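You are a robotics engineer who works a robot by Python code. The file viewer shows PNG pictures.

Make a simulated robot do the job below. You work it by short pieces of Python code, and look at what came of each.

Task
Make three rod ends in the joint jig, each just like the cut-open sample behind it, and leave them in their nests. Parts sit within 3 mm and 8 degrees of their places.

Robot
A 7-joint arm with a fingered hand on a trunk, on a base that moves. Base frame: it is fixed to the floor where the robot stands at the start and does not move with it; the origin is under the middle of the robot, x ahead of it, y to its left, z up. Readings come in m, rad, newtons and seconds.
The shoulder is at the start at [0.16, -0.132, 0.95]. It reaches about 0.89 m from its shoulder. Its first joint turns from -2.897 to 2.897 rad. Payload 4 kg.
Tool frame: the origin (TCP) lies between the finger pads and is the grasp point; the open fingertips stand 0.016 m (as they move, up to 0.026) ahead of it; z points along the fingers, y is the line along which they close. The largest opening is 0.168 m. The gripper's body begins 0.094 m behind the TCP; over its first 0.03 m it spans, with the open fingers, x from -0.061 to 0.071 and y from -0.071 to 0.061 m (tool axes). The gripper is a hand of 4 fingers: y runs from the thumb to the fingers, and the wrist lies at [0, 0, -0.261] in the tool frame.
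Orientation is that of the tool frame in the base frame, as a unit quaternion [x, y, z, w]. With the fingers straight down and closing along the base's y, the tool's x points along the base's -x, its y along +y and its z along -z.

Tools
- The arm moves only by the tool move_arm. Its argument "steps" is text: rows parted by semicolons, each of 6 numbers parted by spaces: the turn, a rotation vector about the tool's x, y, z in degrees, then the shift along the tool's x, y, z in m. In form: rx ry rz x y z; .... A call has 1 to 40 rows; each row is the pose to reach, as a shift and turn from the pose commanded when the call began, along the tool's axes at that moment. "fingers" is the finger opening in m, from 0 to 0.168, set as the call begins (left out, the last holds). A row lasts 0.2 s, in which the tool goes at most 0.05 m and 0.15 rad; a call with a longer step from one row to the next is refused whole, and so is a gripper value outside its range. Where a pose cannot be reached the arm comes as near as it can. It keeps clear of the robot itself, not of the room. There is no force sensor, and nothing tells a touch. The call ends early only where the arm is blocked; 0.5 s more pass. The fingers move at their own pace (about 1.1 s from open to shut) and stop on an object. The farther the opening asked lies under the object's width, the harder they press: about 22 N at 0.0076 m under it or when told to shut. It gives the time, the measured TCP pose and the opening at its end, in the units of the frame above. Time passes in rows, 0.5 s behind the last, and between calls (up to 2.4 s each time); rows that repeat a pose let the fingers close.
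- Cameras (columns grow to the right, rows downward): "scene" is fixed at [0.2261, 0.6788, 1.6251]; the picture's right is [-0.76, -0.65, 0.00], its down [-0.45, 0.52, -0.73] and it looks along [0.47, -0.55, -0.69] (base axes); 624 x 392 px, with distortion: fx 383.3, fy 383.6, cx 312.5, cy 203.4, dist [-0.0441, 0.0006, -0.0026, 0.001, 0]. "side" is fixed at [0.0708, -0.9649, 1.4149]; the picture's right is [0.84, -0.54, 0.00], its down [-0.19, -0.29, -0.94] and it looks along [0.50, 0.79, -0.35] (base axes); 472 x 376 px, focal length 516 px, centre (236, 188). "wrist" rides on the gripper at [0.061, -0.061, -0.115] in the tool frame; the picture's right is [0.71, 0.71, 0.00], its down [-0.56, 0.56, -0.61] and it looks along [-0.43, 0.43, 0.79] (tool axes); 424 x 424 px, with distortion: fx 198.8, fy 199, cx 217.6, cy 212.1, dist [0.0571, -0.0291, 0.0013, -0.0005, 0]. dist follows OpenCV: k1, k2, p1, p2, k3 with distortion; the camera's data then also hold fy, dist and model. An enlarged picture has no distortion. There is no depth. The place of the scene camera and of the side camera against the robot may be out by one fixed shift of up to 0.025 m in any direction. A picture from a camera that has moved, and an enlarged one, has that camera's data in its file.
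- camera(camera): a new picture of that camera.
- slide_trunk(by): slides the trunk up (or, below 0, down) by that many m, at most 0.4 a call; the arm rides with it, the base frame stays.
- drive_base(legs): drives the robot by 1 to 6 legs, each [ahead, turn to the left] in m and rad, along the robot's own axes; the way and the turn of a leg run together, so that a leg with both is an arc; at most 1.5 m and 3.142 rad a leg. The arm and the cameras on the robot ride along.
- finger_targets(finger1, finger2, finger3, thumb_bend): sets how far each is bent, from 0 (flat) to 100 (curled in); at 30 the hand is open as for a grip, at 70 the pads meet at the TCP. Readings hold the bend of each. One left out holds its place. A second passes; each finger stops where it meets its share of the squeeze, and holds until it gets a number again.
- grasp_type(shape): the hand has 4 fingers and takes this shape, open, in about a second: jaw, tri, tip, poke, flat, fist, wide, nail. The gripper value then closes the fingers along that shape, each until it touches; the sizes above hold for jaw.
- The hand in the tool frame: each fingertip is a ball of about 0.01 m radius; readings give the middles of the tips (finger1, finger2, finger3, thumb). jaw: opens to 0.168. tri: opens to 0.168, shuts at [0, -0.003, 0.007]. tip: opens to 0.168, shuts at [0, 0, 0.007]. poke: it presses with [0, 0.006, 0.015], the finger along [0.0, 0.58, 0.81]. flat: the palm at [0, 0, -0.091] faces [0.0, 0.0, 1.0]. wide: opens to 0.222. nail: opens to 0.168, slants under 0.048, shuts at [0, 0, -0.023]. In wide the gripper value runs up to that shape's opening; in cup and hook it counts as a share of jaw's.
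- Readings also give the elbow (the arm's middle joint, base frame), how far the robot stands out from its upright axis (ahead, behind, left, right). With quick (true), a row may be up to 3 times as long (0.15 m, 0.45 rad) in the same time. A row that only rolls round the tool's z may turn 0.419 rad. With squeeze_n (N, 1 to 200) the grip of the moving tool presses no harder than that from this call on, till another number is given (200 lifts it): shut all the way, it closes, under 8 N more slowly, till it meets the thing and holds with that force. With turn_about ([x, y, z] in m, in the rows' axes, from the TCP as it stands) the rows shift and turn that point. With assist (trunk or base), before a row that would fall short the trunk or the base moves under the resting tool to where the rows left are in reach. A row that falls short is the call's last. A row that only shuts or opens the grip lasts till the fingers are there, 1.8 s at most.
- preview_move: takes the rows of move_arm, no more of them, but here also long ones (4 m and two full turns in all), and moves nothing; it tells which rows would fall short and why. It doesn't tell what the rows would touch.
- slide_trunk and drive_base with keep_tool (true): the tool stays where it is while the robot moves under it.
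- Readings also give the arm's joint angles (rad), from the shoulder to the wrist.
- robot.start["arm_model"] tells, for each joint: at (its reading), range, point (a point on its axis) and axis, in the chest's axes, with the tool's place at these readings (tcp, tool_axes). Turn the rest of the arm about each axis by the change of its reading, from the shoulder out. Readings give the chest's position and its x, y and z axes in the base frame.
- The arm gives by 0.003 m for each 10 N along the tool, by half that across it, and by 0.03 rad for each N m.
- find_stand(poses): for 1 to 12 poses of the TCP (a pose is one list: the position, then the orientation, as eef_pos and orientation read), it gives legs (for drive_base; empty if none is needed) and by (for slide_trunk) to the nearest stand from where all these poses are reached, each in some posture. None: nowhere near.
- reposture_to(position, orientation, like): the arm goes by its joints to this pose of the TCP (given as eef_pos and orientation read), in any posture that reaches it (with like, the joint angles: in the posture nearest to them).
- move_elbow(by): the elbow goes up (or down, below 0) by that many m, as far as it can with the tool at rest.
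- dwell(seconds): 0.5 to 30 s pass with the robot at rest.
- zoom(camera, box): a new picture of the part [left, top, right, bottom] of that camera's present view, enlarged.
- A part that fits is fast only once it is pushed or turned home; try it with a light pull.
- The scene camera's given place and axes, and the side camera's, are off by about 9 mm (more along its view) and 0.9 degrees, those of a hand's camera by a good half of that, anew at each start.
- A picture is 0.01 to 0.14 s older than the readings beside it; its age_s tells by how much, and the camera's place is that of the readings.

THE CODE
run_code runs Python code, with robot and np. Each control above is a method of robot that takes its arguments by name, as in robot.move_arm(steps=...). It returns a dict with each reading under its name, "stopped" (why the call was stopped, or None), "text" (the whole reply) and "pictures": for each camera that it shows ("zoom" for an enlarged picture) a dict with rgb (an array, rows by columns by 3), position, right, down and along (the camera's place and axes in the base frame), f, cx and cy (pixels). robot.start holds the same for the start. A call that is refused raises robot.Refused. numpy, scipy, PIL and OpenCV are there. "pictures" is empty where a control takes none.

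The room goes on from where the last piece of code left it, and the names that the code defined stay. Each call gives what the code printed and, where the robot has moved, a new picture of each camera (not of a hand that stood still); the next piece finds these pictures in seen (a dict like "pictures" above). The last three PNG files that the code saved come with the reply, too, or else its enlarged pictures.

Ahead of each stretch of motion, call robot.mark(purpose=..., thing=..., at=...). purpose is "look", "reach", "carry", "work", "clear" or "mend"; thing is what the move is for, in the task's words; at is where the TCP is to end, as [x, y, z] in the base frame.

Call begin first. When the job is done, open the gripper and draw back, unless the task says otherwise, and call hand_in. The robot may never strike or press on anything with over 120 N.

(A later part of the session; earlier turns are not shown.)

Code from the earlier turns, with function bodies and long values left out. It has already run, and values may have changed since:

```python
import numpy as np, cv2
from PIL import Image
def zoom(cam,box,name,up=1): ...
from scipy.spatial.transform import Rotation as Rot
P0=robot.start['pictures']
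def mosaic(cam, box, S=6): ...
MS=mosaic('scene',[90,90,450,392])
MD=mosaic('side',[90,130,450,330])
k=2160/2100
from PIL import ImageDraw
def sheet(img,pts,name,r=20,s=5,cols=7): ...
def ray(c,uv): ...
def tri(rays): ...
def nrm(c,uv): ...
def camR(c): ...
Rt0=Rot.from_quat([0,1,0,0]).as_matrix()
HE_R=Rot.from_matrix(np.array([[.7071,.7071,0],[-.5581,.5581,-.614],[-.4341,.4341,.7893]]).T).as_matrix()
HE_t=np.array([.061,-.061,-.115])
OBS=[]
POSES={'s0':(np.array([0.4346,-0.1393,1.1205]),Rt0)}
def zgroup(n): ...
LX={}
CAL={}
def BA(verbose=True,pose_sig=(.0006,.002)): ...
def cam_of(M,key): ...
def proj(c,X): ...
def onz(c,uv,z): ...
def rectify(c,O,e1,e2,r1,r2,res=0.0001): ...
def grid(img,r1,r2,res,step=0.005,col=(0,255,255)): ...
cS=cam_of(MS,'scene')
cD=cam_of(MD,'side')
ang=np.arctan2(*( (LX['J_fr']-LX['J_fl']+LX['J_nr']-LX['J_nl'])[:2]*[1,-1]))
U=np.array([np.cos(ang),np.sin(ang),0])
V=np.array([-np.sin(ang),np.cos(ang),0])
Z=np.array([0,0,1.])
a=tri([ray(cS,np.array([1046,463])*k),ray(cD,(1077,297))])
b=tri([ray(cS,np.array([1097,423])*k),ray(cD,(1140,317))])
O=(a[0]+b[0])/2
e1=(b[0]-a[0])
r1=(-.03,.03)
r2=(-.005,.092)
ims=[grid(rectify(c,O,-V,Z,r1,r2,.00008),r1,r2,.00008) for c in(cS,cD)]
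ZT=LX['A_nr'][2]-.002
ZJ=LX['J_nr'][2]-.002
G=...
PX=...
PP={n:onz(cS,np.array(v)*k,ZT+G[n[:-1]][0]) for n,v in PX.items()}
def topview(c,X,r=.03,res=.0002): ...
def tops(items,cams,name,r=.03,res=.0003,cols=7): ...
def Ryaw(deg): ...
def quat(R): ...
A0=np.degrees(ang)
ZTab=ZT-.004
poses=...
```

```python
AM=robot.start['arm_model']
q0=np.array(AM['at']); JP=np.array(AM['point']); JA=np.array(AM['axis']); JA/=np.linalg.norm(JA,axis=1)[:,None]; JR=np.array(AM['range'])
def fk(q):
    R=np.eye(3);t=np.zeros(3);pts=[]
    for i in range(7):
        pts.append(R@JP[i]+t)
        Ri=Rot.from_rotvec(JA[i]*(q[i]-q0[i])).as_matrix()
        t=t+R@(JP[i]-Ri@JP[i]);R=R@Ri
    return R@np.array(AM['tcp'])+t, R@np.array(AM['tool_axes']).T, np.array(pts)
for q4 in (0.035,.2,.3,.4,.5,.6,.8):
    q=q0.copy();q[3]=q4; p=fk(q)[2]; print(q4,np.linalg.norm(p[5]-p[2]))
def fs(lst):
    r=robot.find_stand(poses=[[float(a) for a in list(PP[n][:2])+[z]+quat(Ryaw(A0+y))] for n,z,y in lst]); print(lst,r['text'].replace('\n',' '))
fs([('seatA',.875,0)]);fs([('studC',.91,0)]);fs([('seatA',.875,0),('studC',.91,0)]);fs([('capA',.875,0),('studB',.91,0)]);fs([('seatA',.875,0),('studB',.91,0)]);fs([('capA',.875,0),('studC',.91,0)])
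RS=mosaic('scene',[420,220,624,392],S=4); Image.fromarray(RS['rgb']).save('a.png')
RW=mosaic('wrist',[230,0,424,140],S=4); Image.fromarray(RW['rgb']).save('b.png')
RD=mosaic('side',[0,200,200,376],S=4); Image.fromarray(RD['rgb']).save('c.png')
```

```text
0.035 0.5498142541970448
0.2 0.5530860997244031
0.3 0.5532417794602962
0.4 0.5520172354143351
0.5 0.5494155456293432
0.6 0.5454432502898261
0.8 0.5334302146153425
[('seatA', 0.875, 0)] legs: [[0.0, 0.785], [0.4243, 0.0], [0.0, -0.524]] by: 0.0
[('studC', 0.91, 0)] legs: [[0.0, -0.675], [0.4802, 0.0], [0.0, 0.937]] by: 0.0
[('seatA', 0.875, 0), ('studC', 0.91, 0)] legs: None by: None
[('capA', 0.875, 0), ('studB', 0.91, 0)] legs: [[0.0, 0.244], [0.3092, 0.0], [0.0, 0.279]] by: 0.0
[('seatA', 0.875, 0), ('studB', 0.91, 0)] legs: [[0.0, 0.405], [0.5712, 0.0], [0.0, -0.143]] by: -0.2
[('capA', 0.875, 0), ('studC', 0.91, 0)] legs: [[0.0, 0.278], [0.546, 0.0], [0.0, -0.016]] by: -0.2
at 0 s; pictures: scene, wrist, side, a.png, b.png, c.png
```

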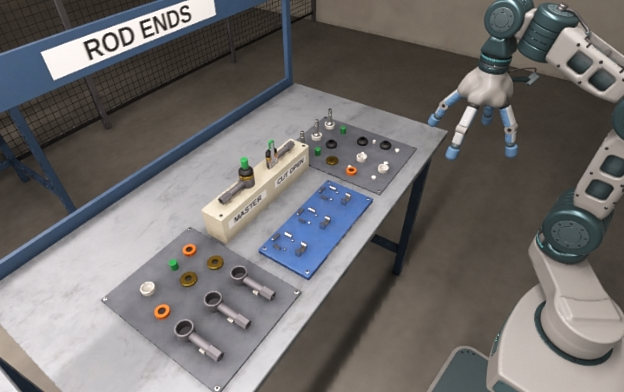

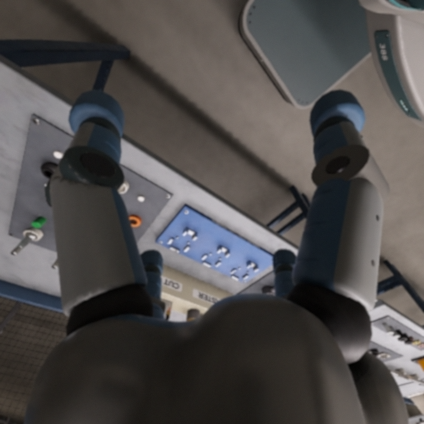

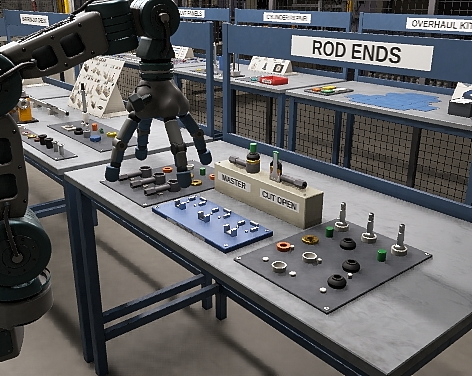

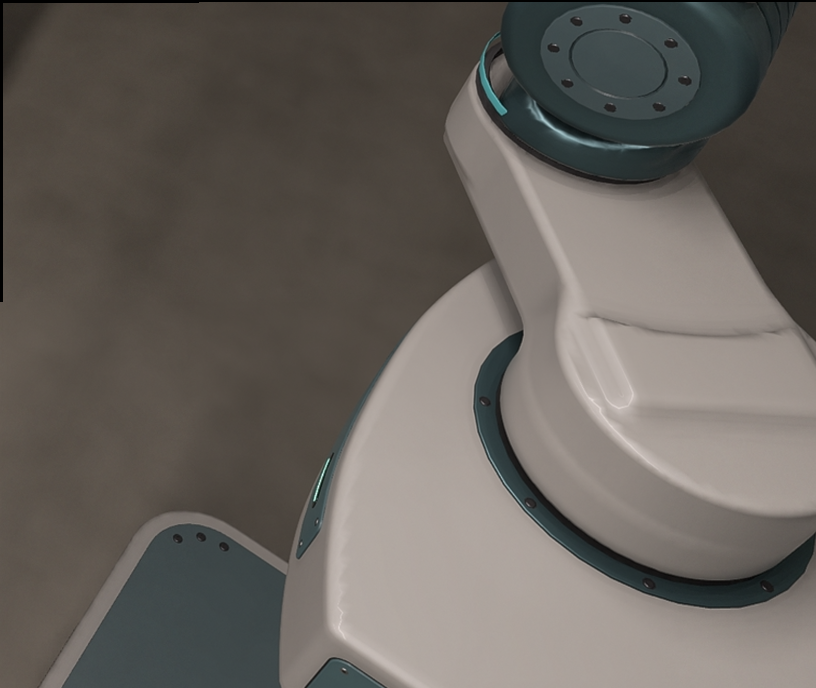

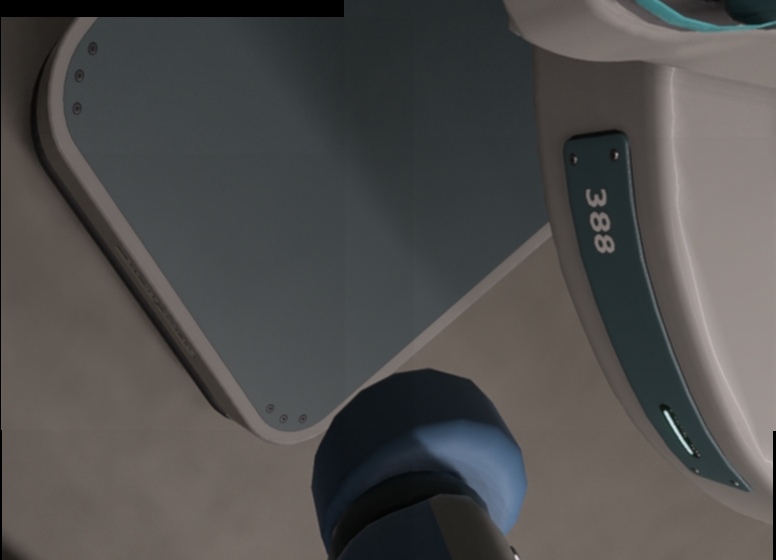

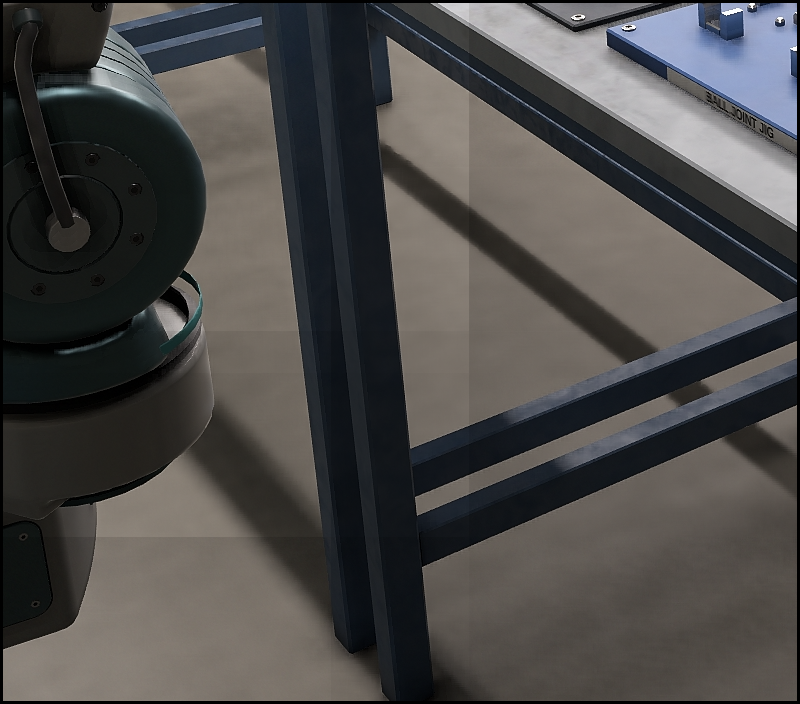

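```python
rs=cam_of(RS,'scene');rw=cam_of(RW,'s0');rd=cam_of(RD,'side')
print(tri([ray(rs,(300,543)),ray(rw,(696,470))]),tri([ray(rs,(317,522)),ray(rw,(736,483))]))
print(tri([ray(rs,(201,537)),ray(rw,(79,75))]))
for z in(.80,.82,.84,.86):
    print(z,[onz(rs,p,z)[:2] for p in[(340,635),(335,500),(400,350),(490,265)]], onz(rs,(485,401),z)[:2],onz(rs,(767,586),z)[:2])
# shoulder link end underside
for uv in[(213,405),(100,480),(10,490)]:
    o,d=ray(rd,uv); c=np.array([.1603,-.1322]); s=(c-o[:2])@d[:2]/(d[:2]@d[:2]); x=o+s*d; print(x,np.linalg.norm(x[:2]-c), (o+(s-.06)*d))
# back frame and sign
for uv in[(288,85),(285,2),(215,1),(43,45),(50,80)]:
    pass
BK=mosaic('side',[200,0,472,140],S=3); Image.fromarray(BK['rgb']).save('a.png')
print(onz(cS,np.array([0,742])*k,ZTab)@U)
```

```text
(array([0.1699, 0.1304, 0.8139]), [np.float64(3.296626180815519e-06), np.float64(3.2966261807491617e-06)]) (array([0.1695, 0.1306, 0.8393]), [np.float64(0.00024656838310090046), np.float64(0.00024656838310091006)])
(array([ 0.2044, -0.1946,  0.2452]), [np.float64(0.000200335949864308), np.float64(0.00020033594986425016)])
0.8 [array([0.1341, 0.1552]), array([0.1641, 0.0846]), array([ 0.1709, -0.0333]), array([ 0.1503, -0.1306])] [ 0.1217 -0.0319] [-0.0263 -0.0182]
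0.82 [array([0.1362, 0.1677]), array([0.1655, 0.0988]), array([ 0.1721, -0.0162]), array([ 0.152 , -0.1111])] [ 0.1241 -0.0148] [-0.0203 -0.0015]
0.84 [array([0.1383, 0.1802]), array([0.1669, 0.1131]), array([0.1733, 0.001 ]), array([ 0.1537, -0.0916])] [0.1266 0.0023] [-0.0142  0.0153]
0.86 [array([0.1404, 0.1927]), array([0.1683, 0.1273]), array([0.1746, 0.0181]), array([ 0.1554, -0.072 ])] [0.129  0.0194] [-0.0081  0.032 ]
[ 0.2127 -0.1417  0.9021] 0.05327999678255331 [ 0.2035 -0.1925  0.9327]
[ 0.1632 -0.1326  0.8755] 0.0029249002563120365 [ 0.1571 -0.1831  0.9073]
[ 0.1275 -0.1296  0.8817] 0.03286786514989705 [ 0.1235 -0.1805  0.9133]
1.2305347381802003
at 0 s; pictures: a.png
```

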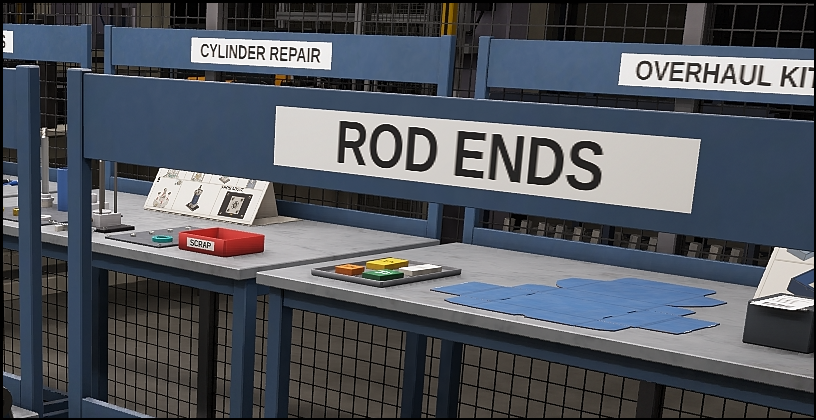

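```python
CMD=[np.array([0.4346,-0.1393,1.1205]),Rt0.copy()]
def rows_for(poses,cmd=None):
    t0,R0=cmd or CMD
    out=[]
    for t,R in poses:
        rv=np.degrees(Rot.from_matrix(R0.T@R).as_rotvec()); d=R0.T@(np.asarray(t)-t0)
        out.append(' '.join('%.3f'%a for a in rv)+' '+' '.join('%.5f'%a for a in d))
    return '; '.join(out)
def virt(X,yaw,bu,bv,hd,dz):
    b=bu*U+bv*V; Rb=Rot.from_euler('z',hd,degrees=True).as_matrix()
    return Rb.T@(np.asarray(X)-b)-[0,0,dz], Ryaw(yaw-hd)
def P(n,z): return np.array([PP[n][0],PP[n][1],z])
for bu in(.31,):
  for n,z,y in[('seatA',.875,0),('seatA',.875,45),('studC',.92,0),('studC',.92,-45),('housC',.89,45),('seatC',.875,0)]:
    ps=[virt([.72,.12,1.0],A0,bu,0.01,A0,.05),virt(P(n,1.0),A0+y,bu,0.01,A0,.05),virt(P(n,z),A0+y,bu,0.01,A0,.05)]
    r=robot.preview_move(steps=rows_for(ps)); print(bu,n,y,ps[-1][0],r['text'])
print(r.keys())
```

```text
0.31 seatA 0 [0.5888 0.415  0.825 ] every row is in reach
fingertips at the last pose, as now bent (base frame): [[0.496, 0.415, 0.818], [0.589, 0.508, 0.818], [0.682, 0.415, 0.818], [0.589, 0.322, 0.819]]
0.31 seatA 45 [0.5888 0.415  0.825 ] every row is in reach
fingertips at the last pose, as now bent (base frame): [[0.523, 0.349, 0.818], [0.523, 0.481, 0.818], [0.655, 0.481, 0.818], [0.655, 0.349, 0.818]]
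0.31 studC 0 [ 0.6072 -0.4089  0.87  ] every row is in reach
fingertips at the last pose, as now bent (base frame): [[0.514, -0.409, 0.864], [0.607, -0.316, 0.864], [0.7, -0.409, 0.864], [0.607, -0.502, 0.864]]
0.31 studC -45 [ 0.6072 -0.4089  0.87  ] every row is in reach
fingertips at the last pose, as now bent (base frame): [[0.541, -0.343, 0.864], [0.673, -0.343, 0.864], [0.673, -0.475, 0.864], [0.541, -0.475, 0.864]]
0.31 housC 45 [0.4315 0.4423 0.84  ] every row is in reach
fingertips at the last pose, as now bent (base frame): [[0.366, 0.377, 0.833], [0.366, 0.508, 0.833], [0.497, 0.508, 0.833], [0.497, 0.377, 0.833]]
0.31 seatC 0 [ 0.3358 -0.2906  0.825 ] every row is in reach
fingertips at the last pose, as now bent (base frame): [[0.243, -0.291, 0.819], [0.336, -0.198, 0.819], [0.429, -0.291, 0.819], [0.336, -0.384, 0.819]]
dict_keys(['stopped', 'text', 'every row is in reach', 'fingertips at the last pose, as now bent (base frame)', 'pictures'])
at 0 s; pictures: scene, wrist, side
```

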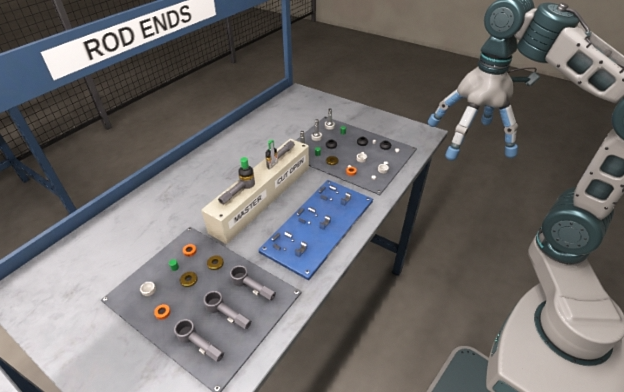

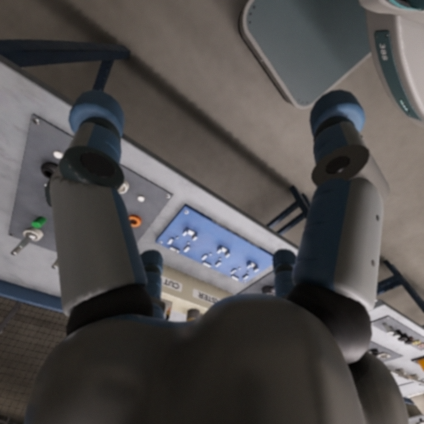

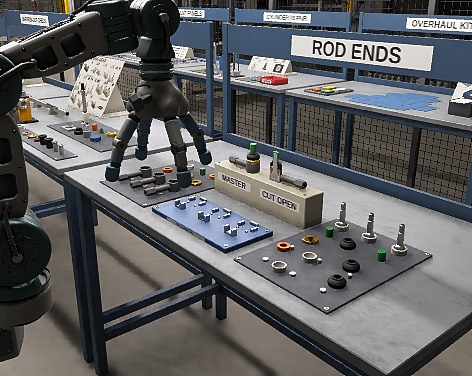

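```python
def UV(u,v,z): return u*U+v*V+z*Z
N2=UV(.722,(LX['p2a']+LX['p2b'])@V/2,ZJ)
r1=(-.04,.04);r2=(-.085,.04);res=.00016
ims=[grid(rectify(c,N2+[0,0,dz],-V,U,r1,r2,res),r1,r2,res) for c,dz in((cS,0),(cD,0),(cS,.008))]
Image.fromarray(np.hstack(ims)).save('a.png')
H=PP['housB'].copy();H[2]=ZT
r1=(-.11,.03);r2=(-.005,.04);res=.0001
ims=[grid(rectify(c,H,U,Z,r1,r2,res),r1,r2,res) for c in(cS,cD)]
Image.fromarray(np.vstack(ims)).save('b.png')
r1=(-.04,.04);r2=(-.11,.03);res=.0002
ims=[grid(rectify(cS,np.array([PP[n][0],PP[n][1],ZT+.015]),-V,U,r1,r2,res),r1,r2,res) for n in('housA','housB','housC')]
Image.fromarray(np.hstack(ims)).save('c.png')
```

```text
at 0 s; pictures: a.png, b.png, c.png
```

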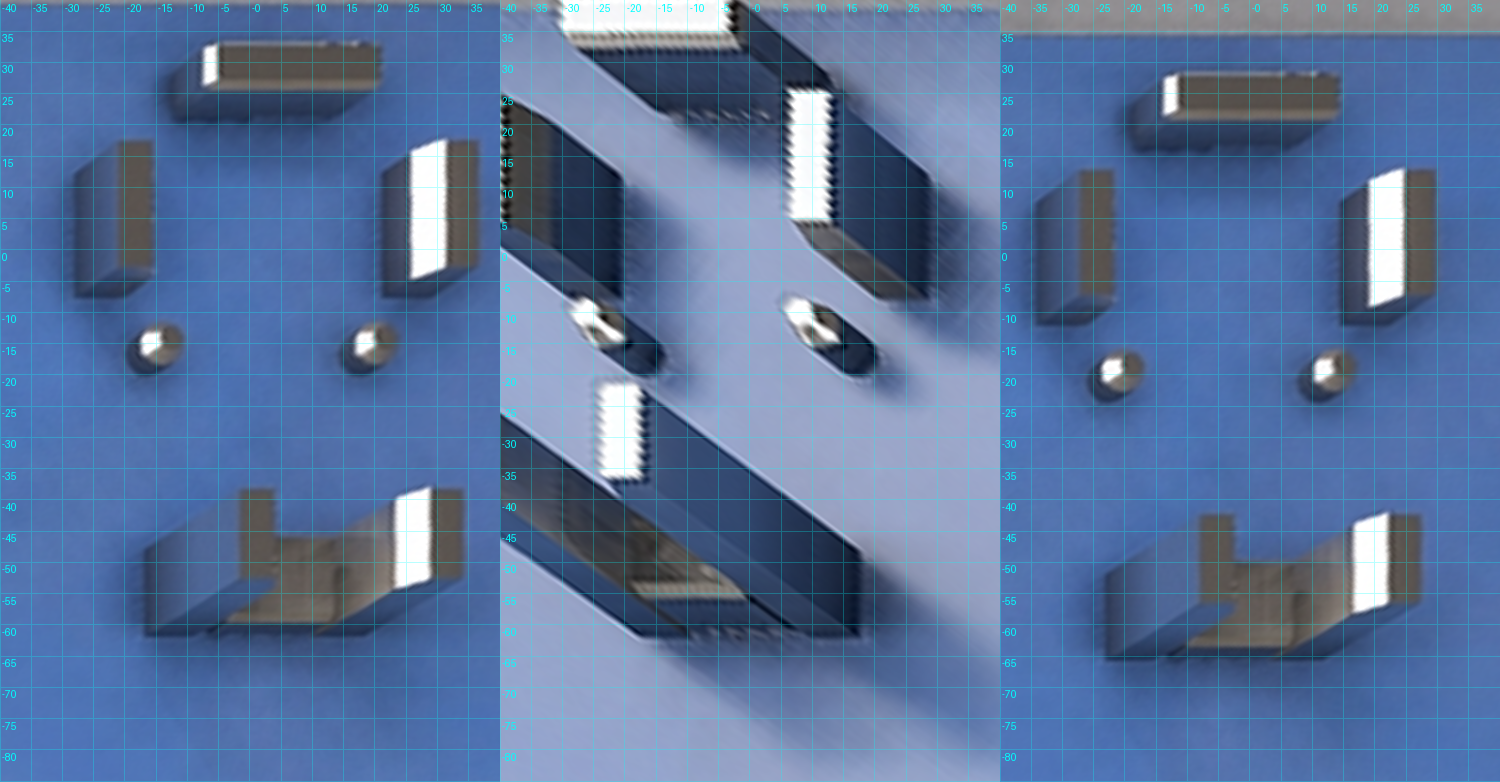

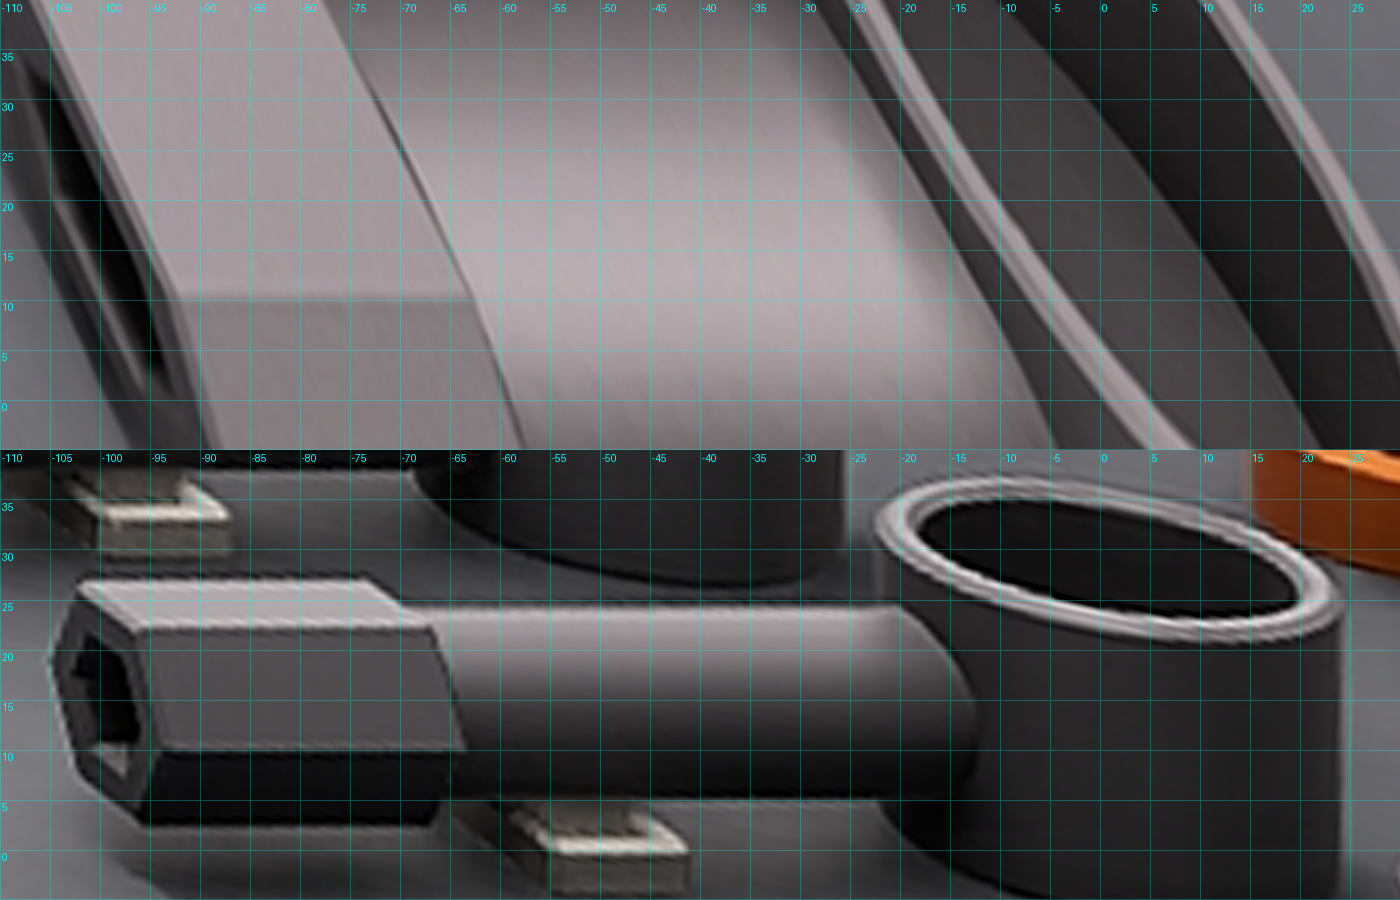

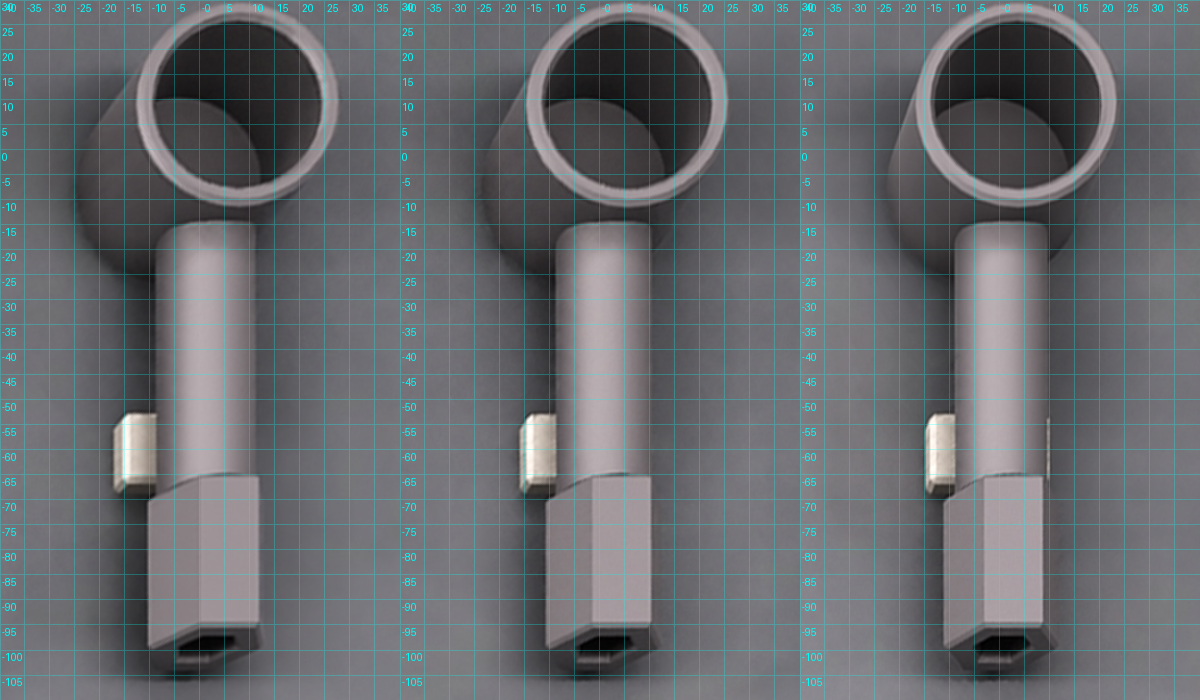

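```python
NEST={i:UV(.7219,(LX['p%da'%i]+LX['p%db'%i])@V/2,ZJ) for i in(1,2,3)}
robot.mark(purpose='reach',thing='rod end housing',at=[.77,.01,1.17])
r=robot.slide_trunk(by=0.05); print(r['text'])
RD1=r
WS1=mosaic('wrist',[0,100,300,300],S=4); Image.fromarray(WS1['rgb']).save('a.png')
r=robot.drive_base(legs=[[0.314,0.253]]); print(r['text'])
RD2=r
```

```text
t: 1.2
eef_pos: [0.4346, -0.1398, 1.1704]
orientation: [0.0, 1.0, -0.001, 0.0]
grip_width: 0.1681
shape: jaw
bend: [30.0, 30.0, 30.0, 30.0]
fingertips: [[0.094, 0.0, 0.0066], [0.0, 0.0937, 0.0076], [-0.0927, -0.0004, 0.007], [0.0006, -0.0936, 0.0073]]
joint angles: [0.92, -0.892, -0.141, 1.532, -0.002, 1.751, -1.597]
elbow: [0.1601, -0.1306, 1.3472]
trunk travel left (down, up): [-0.564, 0.026]
robot x, y, heading: [-0.0012, 0.0023, 0.005]
stands out: [0.54, 0.255, 0.267, 0.267]
chest position: [0.0009, -0.0001, 1.0819]
chest axes: [[1.0, 0.0, -0.0001], [0.0, 1.0, 0.0], [0.0001, 0.0, 1.0]]
t: 3.5
eef_pos: [0.7634, 0.0141, 1.1708]
orientation: [-0.127, 0.992, 0.0, 0.0]
grip_width: 0.1681
shape: jaw
bend: [30.0, 30.0, 30.0, 30.0]
fingertips: [[0.094, 0.0, 0.0066], [0.0, 0.0937, 0.0076], [-0.0927, -0.0004, 0.007], [0.0006, -0.0936, 0.0073]]
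joint angles: [0.92, -0.892, -0.141, 1.532, -0.002, 1.751, -1.597]
elbow: [0.4948, -0.0452, 1.3452]
trunk travel left (down, up): [-0.565, 0.025]
robot x, y, heading: [0.3095, 0.0356, 0.251]
stands out: [0.54, 0.26, 0.267, 0.267]
chest position: [0.3096, 0.0388, 1.0807]
chest axes: [[0.9676, 0.2524, -0.0005], [-0.2524, 0.9676, 0.0001], [0.0005, 0.0, 1.0]]
at 4 s; pictures: scene, wrist, side, a.png
```

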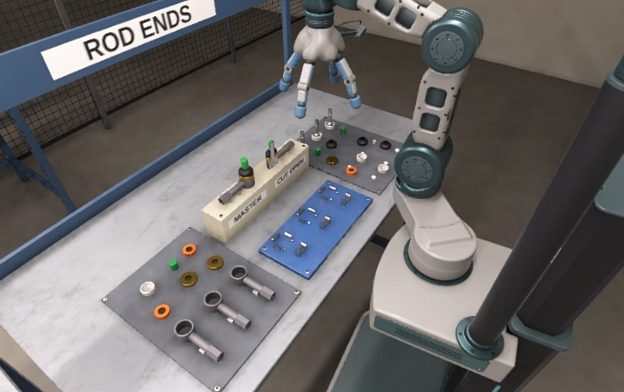

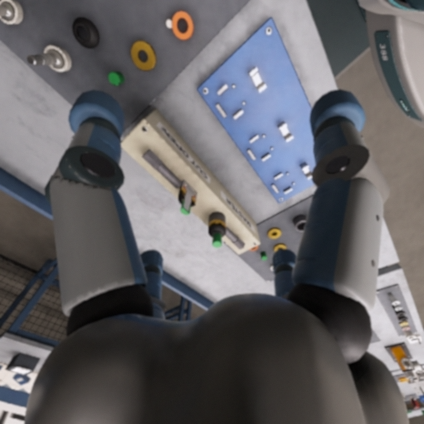

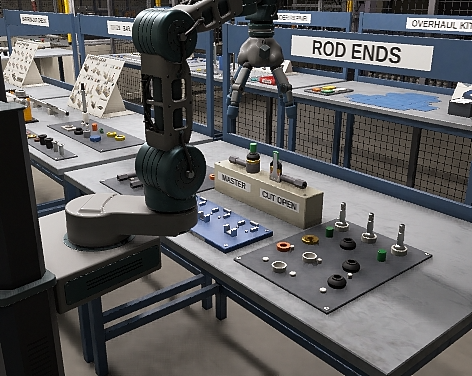

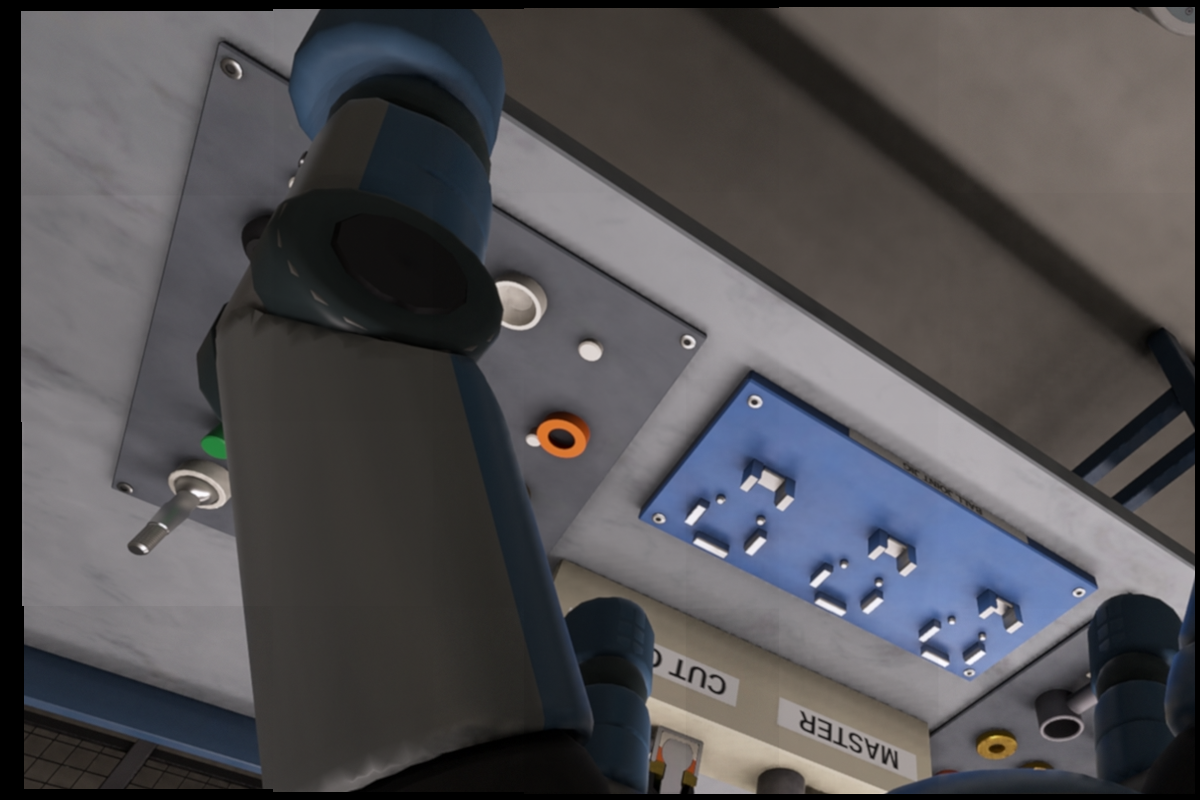

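```python
def tool_from_pic(p):
    Rc=camR(p); R=Rc@HE_R.T; return p['position']-R@HE_t, R
def wcam(tool):
    t,R=tool; he=CAL['he']; Rc=R@he[1]
    return dict(position=t+R@he[0],right=Rc[:,0],down=Rc[:,1],along=Rc[:,2])
def camkey(key):
    t,R=CAL['cams'][key]; return dict(position=t,right=R[:,0],down=R[:,1],along=R[:,2])
def pix_raw(cam,c,X):
    p0=P0[cam]; d=np.asarray(X)-c['position']; q=np.array([d@c['right'],d@c['down'],d@c['along']])
    if q[2]<.02: return None
    x,y=q[:2]/q[2]
    if x*x+y*y>2.2: return None
    D=p0.get('dist',np.zeros(5)); r2=x*x+y*y; s=1+D[0]*r2+D[1]*r2*r2
    return np.array([p0['cx']+p0['f']*(x*s+2*D[2]*x*y+D[3]*(r2+2*x*x)),p0['cy']+p0['f']*(y*s+D[2]*(r2+2*y*y)+2*D[3]*x*y)])
def zoom_at(cam,c,X,S=6):
    H,W=P0[cam]['rgb'].shape[:2]; uv=pix_raw(cam,c,X)
    if uv is None or not(2<uv[0]<W-2 and 2<uv[1]<H-2): return None
    w,h=W/S,H/S; x=float(np.clip(uv[0]-w/2,0,W-w)); y=float(np.clip(uv[1]-h/2,0,H-h))
    p=robot.zoom(camera=cam,box=[x,y,x+w,y+h])['pictures']['zoom']
    return dict(c,rgb=p['rgb'],f=p['f'],cx=p['cx'],cy=p['cy'])
from scipy.ndimage import map_coordinates, gaussian_filter
from scipy.optimize import minimize
def chan(im,mode):
    im=im.astype(np.float32)
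    if mode=='gray': return np.sqrt(im.mean(2)+4)
    s=im.sum(2)+30
    if mode=='orange': return (im[...,0]-im[...,2])/s*20
    if mode=='green': return (im[...,1]-im[...,0])/s*20
def fitcirc(c,X,edges,mode='gray',search=.004,res=.0001,sig=.0003):
    # edges: (radius, sign) sign=+1: brighter outside
    r=max(e[0] for e in edges)+search+.002
    im=rectify(c,X,-V,U,(-r,r),(-r,r),res); g=gaussian_filter(chan(im,mode),sig/res)
    th=np.linspace(0,2*np.pi,72,endpoint=False); cs,sn=np.cos(th),np.sin(th); dl=.0003/res
    def vals(p):
        o=[]
        for e in edges:
            rr=e[0]/res
            a=map_coordinates(g,[p[1]+(rr+dl)*sn,p[0]+(rr+dl)*cs],order=1)-map_coordinates(g,[p[1]+(rr-dl)*sn,p[0]+(rr-dl)*cs],order=1)
            o.append(e[1]*a)
        return np.concatenate(o)
    def sc(p):
        v=vals(p); return -np.mean(np.sign(v)*np.sqrt(np.abs(v)+.02))
    c0=r/res; gs=np.arange(-search,search+1e-9,.0004)/res
    best=min(((sc((c0+a,c0+b)),a,b) for a in gs for b in gs))
    s=minimize(sc,[c0+best[1],c0+best[2]],method='Nelder-Mead',options=dict(initial_simplex=np.array([c0+best[1],c0+best[2]])+np.array([[0,0],[2,0],[0,2]]),xatol=.05,fatol=1e-5))
    Y=X-V*(s.x[0]-c0)*res-U*(s.x[1]-c0)*res
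    im=im.copy()
    for e in edges:
        for a in th[::3]: cv2.circle(im,(int((s.x[0]+e[0]/res*np.cos(a))*16),int((s.x[1]+e[0]/res*np.sin(a))*16)),int(16*max(1,r/res/110)),(0,255,255),-1,cv2.LINE_AA,4)
    return Y,-s.fun,im
def tile(ims,name,w=200,cols=8):
    ts=[]
    for n,im in ims:
        t=cv2.resize(im,(w,w),interpolation=cv2.INTER_AREA); cv2.putText(t,n,(2,12),0,.42,(255,255,0),1); ts.append(t)
    cols=min(cols,len(ts))
    while len(ts)%cols: ts.append(np.zeros_like(ts[0]))
    Image.fromarray(np.vstack([np.hstack(ts[i:i+cols]) for i in range(0,len(ts),cols)])).save(name)
EDG=dict(screw=([(.0022,1)],'gray'),ring=([(.016,-1),(.009,1)],'orange'),seat=([(.016,-1),(.0133,1)],'gray'),cover=([(.0085,1)],'gray'),hous=([(.0167,1),(.0198,-1)],'gray'),cap=([(.009,-1)],'green'),boot=([(.0082,1)],'gray'),w=([(.0068,-1)],'gray'))
def edg(n):
    if n[1]=='_': return EDG['screw']
    if n in('w1','w2','w3'): return EDG['w']
    return EDG.get(n[:-1])
pw=robot.camera(camera='wrist')['pictures']['wrist']
T2=tool_from_pic(pw); print(T2[0],Rot.from_matrix(T2[1]@Rt0.T).as_rotvec(degrees=True),RD2['eef_pos'])
def sight(cam,c,names,search=.004,pic=None):
    out={};ims=[]
    for n in names:
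        X=LX[n] if n in LX else PP[n]
        z=pic if pic is not None else zoom_at(cam,c,X)
        if z is None: continue
        uv=proj(z,X)
        if not(0<uv[0]<z['rgb'].shape[1] and 0<uv[1]<z['rgb'].shape[0]): continue
        e,m=edg(n); Y,s,im=fitcirc(z,X,e,m,search)
        out[n]=(nrm(z,proj(z,Y)),Y,s); ims.append(('%s %.2f %.1f %.1f'%(n,s,(Y-X)@U*1e3,(Y-X)@V*1e3),im))
    return out,ims
ALLN=[n for n in LX if n[1]=='_']+[n for n in PP if n[:4]!='stud']
o2,ims=sight('wrist',wcam(T2),ALLN,.007); tile(ims,'a.png')
oS,ims=sight('scene',cS,ALLN,.002,cS); tile(ims,'b.png')
oD,ims=sight('side',cD,ALLN,.002,cD); tile(ims,'c.png')
```

```text
[0.7649 0.0138 1.1713] [ 0.0116 -0.0012 14.5787] [0.7634, 0.0141, 1.1708]
at 4 s; pictures: a.png, b.png, c.png
```

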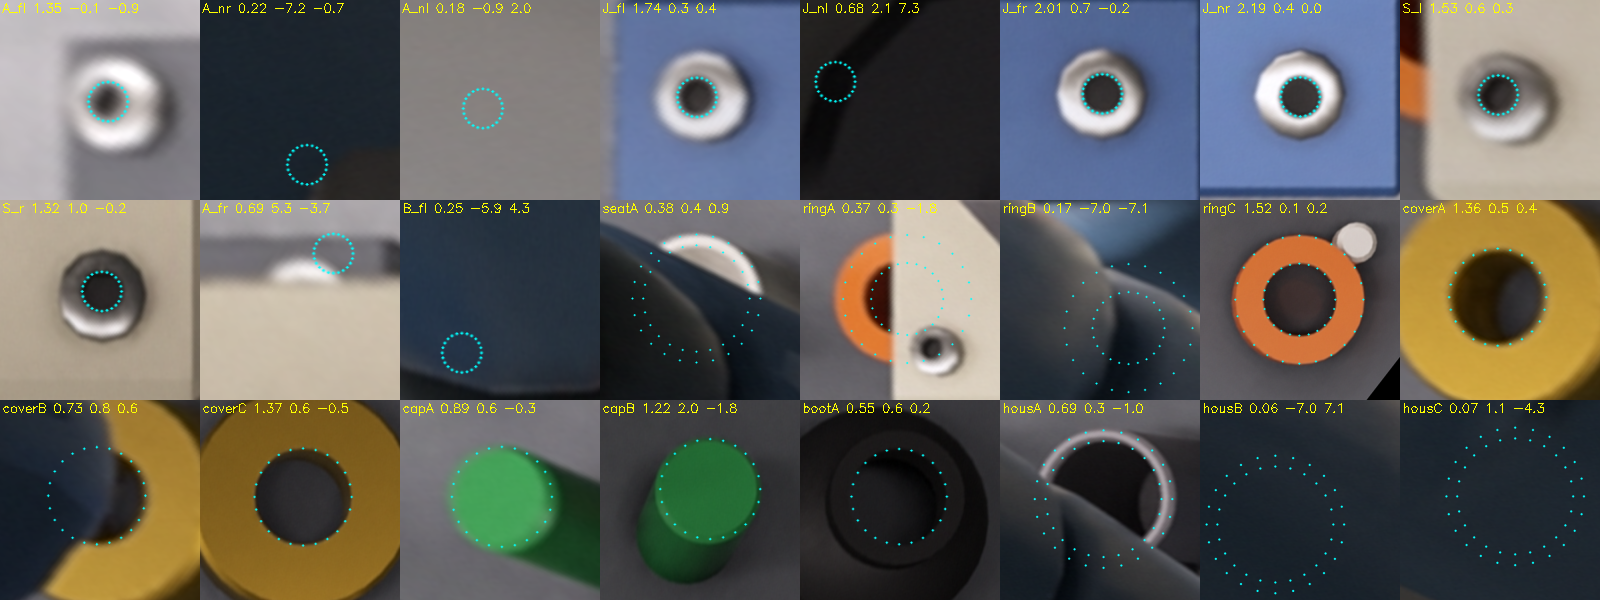

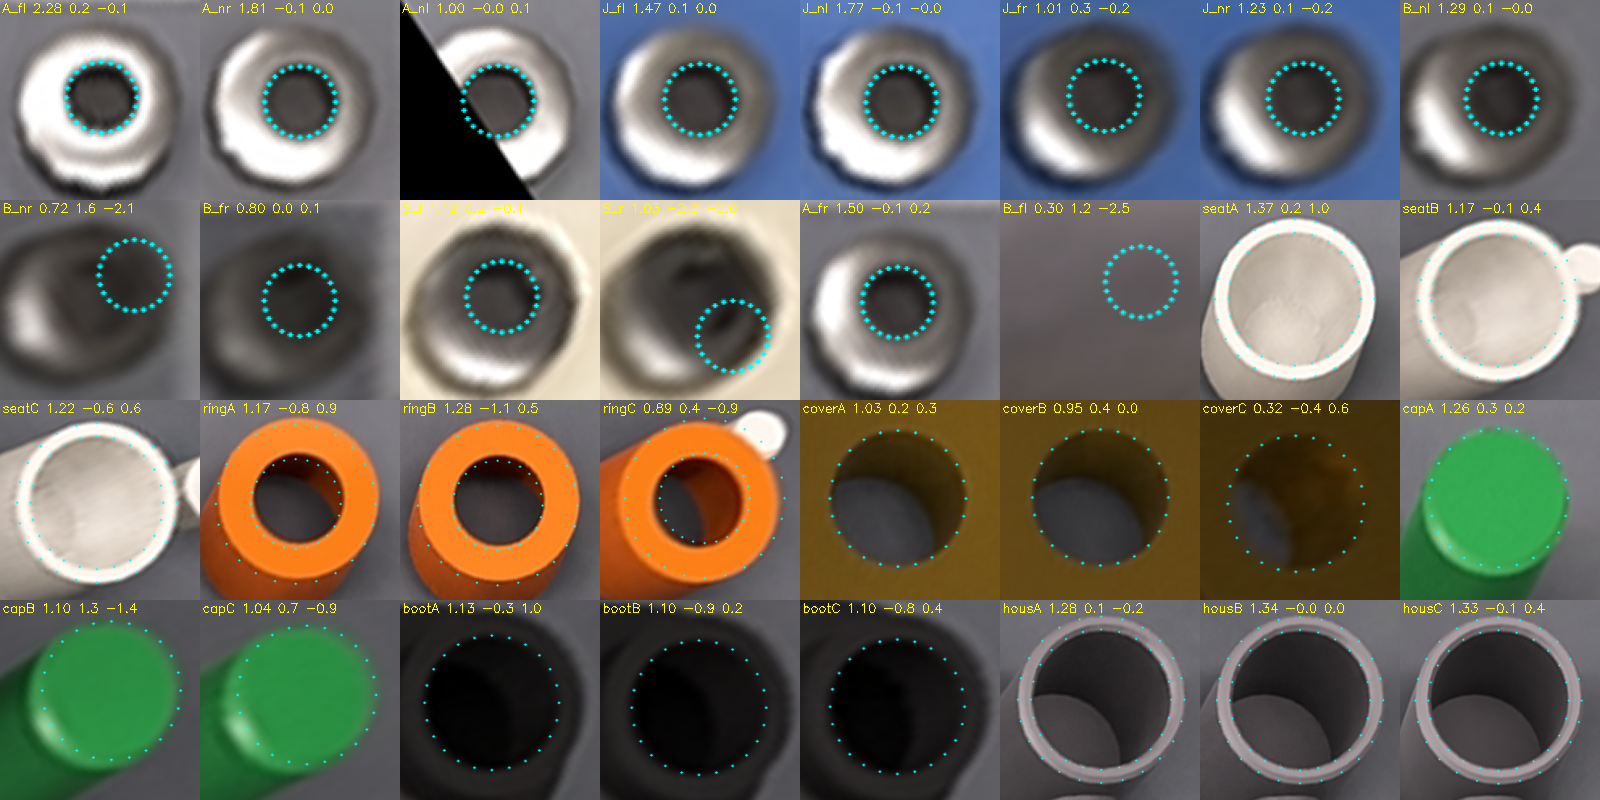

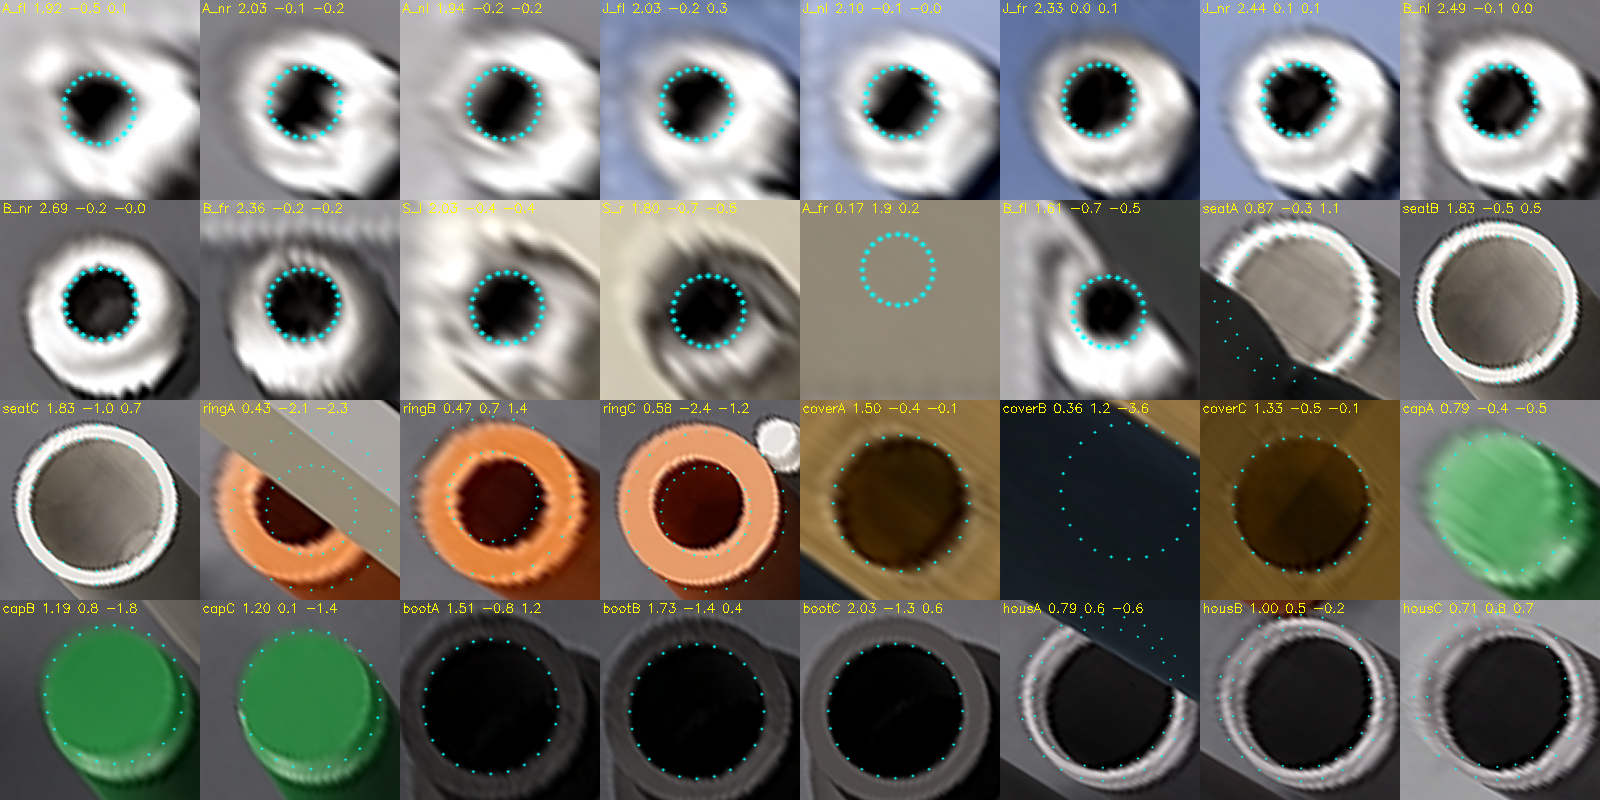

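```python
EDG['ring']=([(.016,-1),(.009,1)],'gray')
oS2,i1=sight('scene',cS,['ringA','ringB','ringC'],.002,cS); oD2,i2=sight('side',cD,['ringB','ringC'],.002,cD); oW2,i3=sight('wrist',wcam(T2),['ringC'],.003)
tile(i1+i2+i3,'a.png'); oS.update(oS2);oD.update(oD2);o2.update(oW2)
_zg=zgroup
def zgroup(n):
    if n[:-1] in G: return n[:-1]
    return _zg(n)
for n in PP:
    if n[:4] in('seat','ring','cove','hous','boot'): LX[n]=PP[n].copy()
def addobs(key,o,names,sig):
    global OBS
    for n in names:
        OBS=[x for x in OBS if not(x[0]==key and x[1]==n)]
        OBS.append((key,n,o[n][0],sig))
addobs('scene',oS,'A_fl A_nr J_fl J_nl J_nr B_nl A_fr seatA seatB seatC ringA ringB ringC coverA coverB coverC bootA bootB bootC housA housB housC'.split(),.5/MS['f'])
addobs('side',oD,'A_fl A_nr A_nl J_fl J_nl J_fr J_nr B_nl B_nr B_fr S_l S_r B_fl seatB seatC ringB ringC coverA coverC bootA bootB bootC housB'.split(),.6/MD['f'])
POSES['s2']=((T2[0]+np.array(RD2['eef_pos']))/2,T2[1])
addobs('s2',o2,'A_fl J_fl J_fr J_nr S_l S_r ringC coverA coverC bootA'.split(),.6/1190)
s=BA()
for n in LX: print(n,LX[n])
for i in range(2):
    pw=robot.camera(camera='wrist')['pictures']['wrist']; print(tool_from_pic(pw)[0])
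```

```text
rms 0.43602353008278993
scene [-0.0072 -0.0183 -0.0154  0.003   0.0005  0.0112] side [-0.0111 -0.0214 -0.0018 -0.0015 -0.0052 -0.0009] 
he [ 0.0062 -0.0055 -0.0079 -0.0058  0.0016  0.0017] [0.0008 0.0012 0.0009 0.0016 0.0018 0.0024]
s0 [-0.      0.0001  0.0004 -0.0001  0.0006 -0.0002]
s2 [ 0.     -0.0001 -0.0003  0.001   0.0001 -0.    ]
sd lm [0.0011 0.0014] 0.0011261409395166638
tips [ 0.6  0.9  0.5  0.2  0.6 -0.5  0.5 -0.2 -0.2  0.1 -0.  -0.8  0.7 -0.2  0.6  0.1]
A_fl [0.8922 0.6164 0.8558]
A_nr [0.5756 0.3103 0.8558]
A_nl [0.5421 0.5708 0.8558]
J_fl [0.7211 0.2726 0.8638]
J_nl [0.5907 0.2557 0.8638]
J_fr [ 0.7603 -0.0316  0.8638]
J_nr [ 0.6301 -0.0484  0.8638]
B_nl [ 0.6294 -0.1052  0.8558]
B_nr [ 0.663  -0.3657  0.8558]
B_fr [ 1.0133 -0.3201  0.8558]
S_l [0.8252 0.3114 0.9401]
S_r [ 0.8708 -0.0425  0.9401]
p1a [0.6796 0.2411 0.8667]
p1b [0.6839 0.2072 0.8667]
p2a [0.6937 0.1316 0.8667]
p2b [0.6981 0.0979 0.8667]
p3a [0.708  0.0224 0.8667]
p3b [ 0.7123 -0.0114  0.8667]
w1 [ 0.676  -0.1453  0.8596]
w2 [ 0.687  -0.2299  0.8596]
w3 [ 0.6978 -0.3144  0.8596]
t3 [ 0.7824 -0.3035  0.8638]
t2 [ 0.7715 -0.219   0.8638]
t1 [ 0.7607 -0.1347  0.8638]
A_fr [0.926  0.3557 0.8558]
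B_fl [ 0.9791 -0.0593  0.8558]
seatA [0.8371 0.5361 0.8669]
seatB [ 0.7599 -0.1981  0.8669]
seatC [ 0.6754 -0.1964  0.8669]
ringA [0.8603 0.4018 0.8648]
ringB [0.7602 0.548  0.8648]
ringC [ 0.7443 -0.122   0.8648]
coverA [0.7808 0.3829 0.8637]
coverB [0.7895 0.456  0.8637]
coverC [ 0.8238 -0.1254  0.8637]
bootA [ 0.8823 -0.1938  0.8729]
bootB [ 0.8125 -0.2763  0.8729]
bootC [ 0.7404 -0.3092  0.8729]
housA [0.6997 0.3735 0.8836]
housB [0.6888 0.4579 0.8836]
housC [0.6777 0.5425 0.8836]
[0.7649 0.0138 1.1713]
[0.7649 0.0138 1.1713]
at 4 s; pictures: a.png
```

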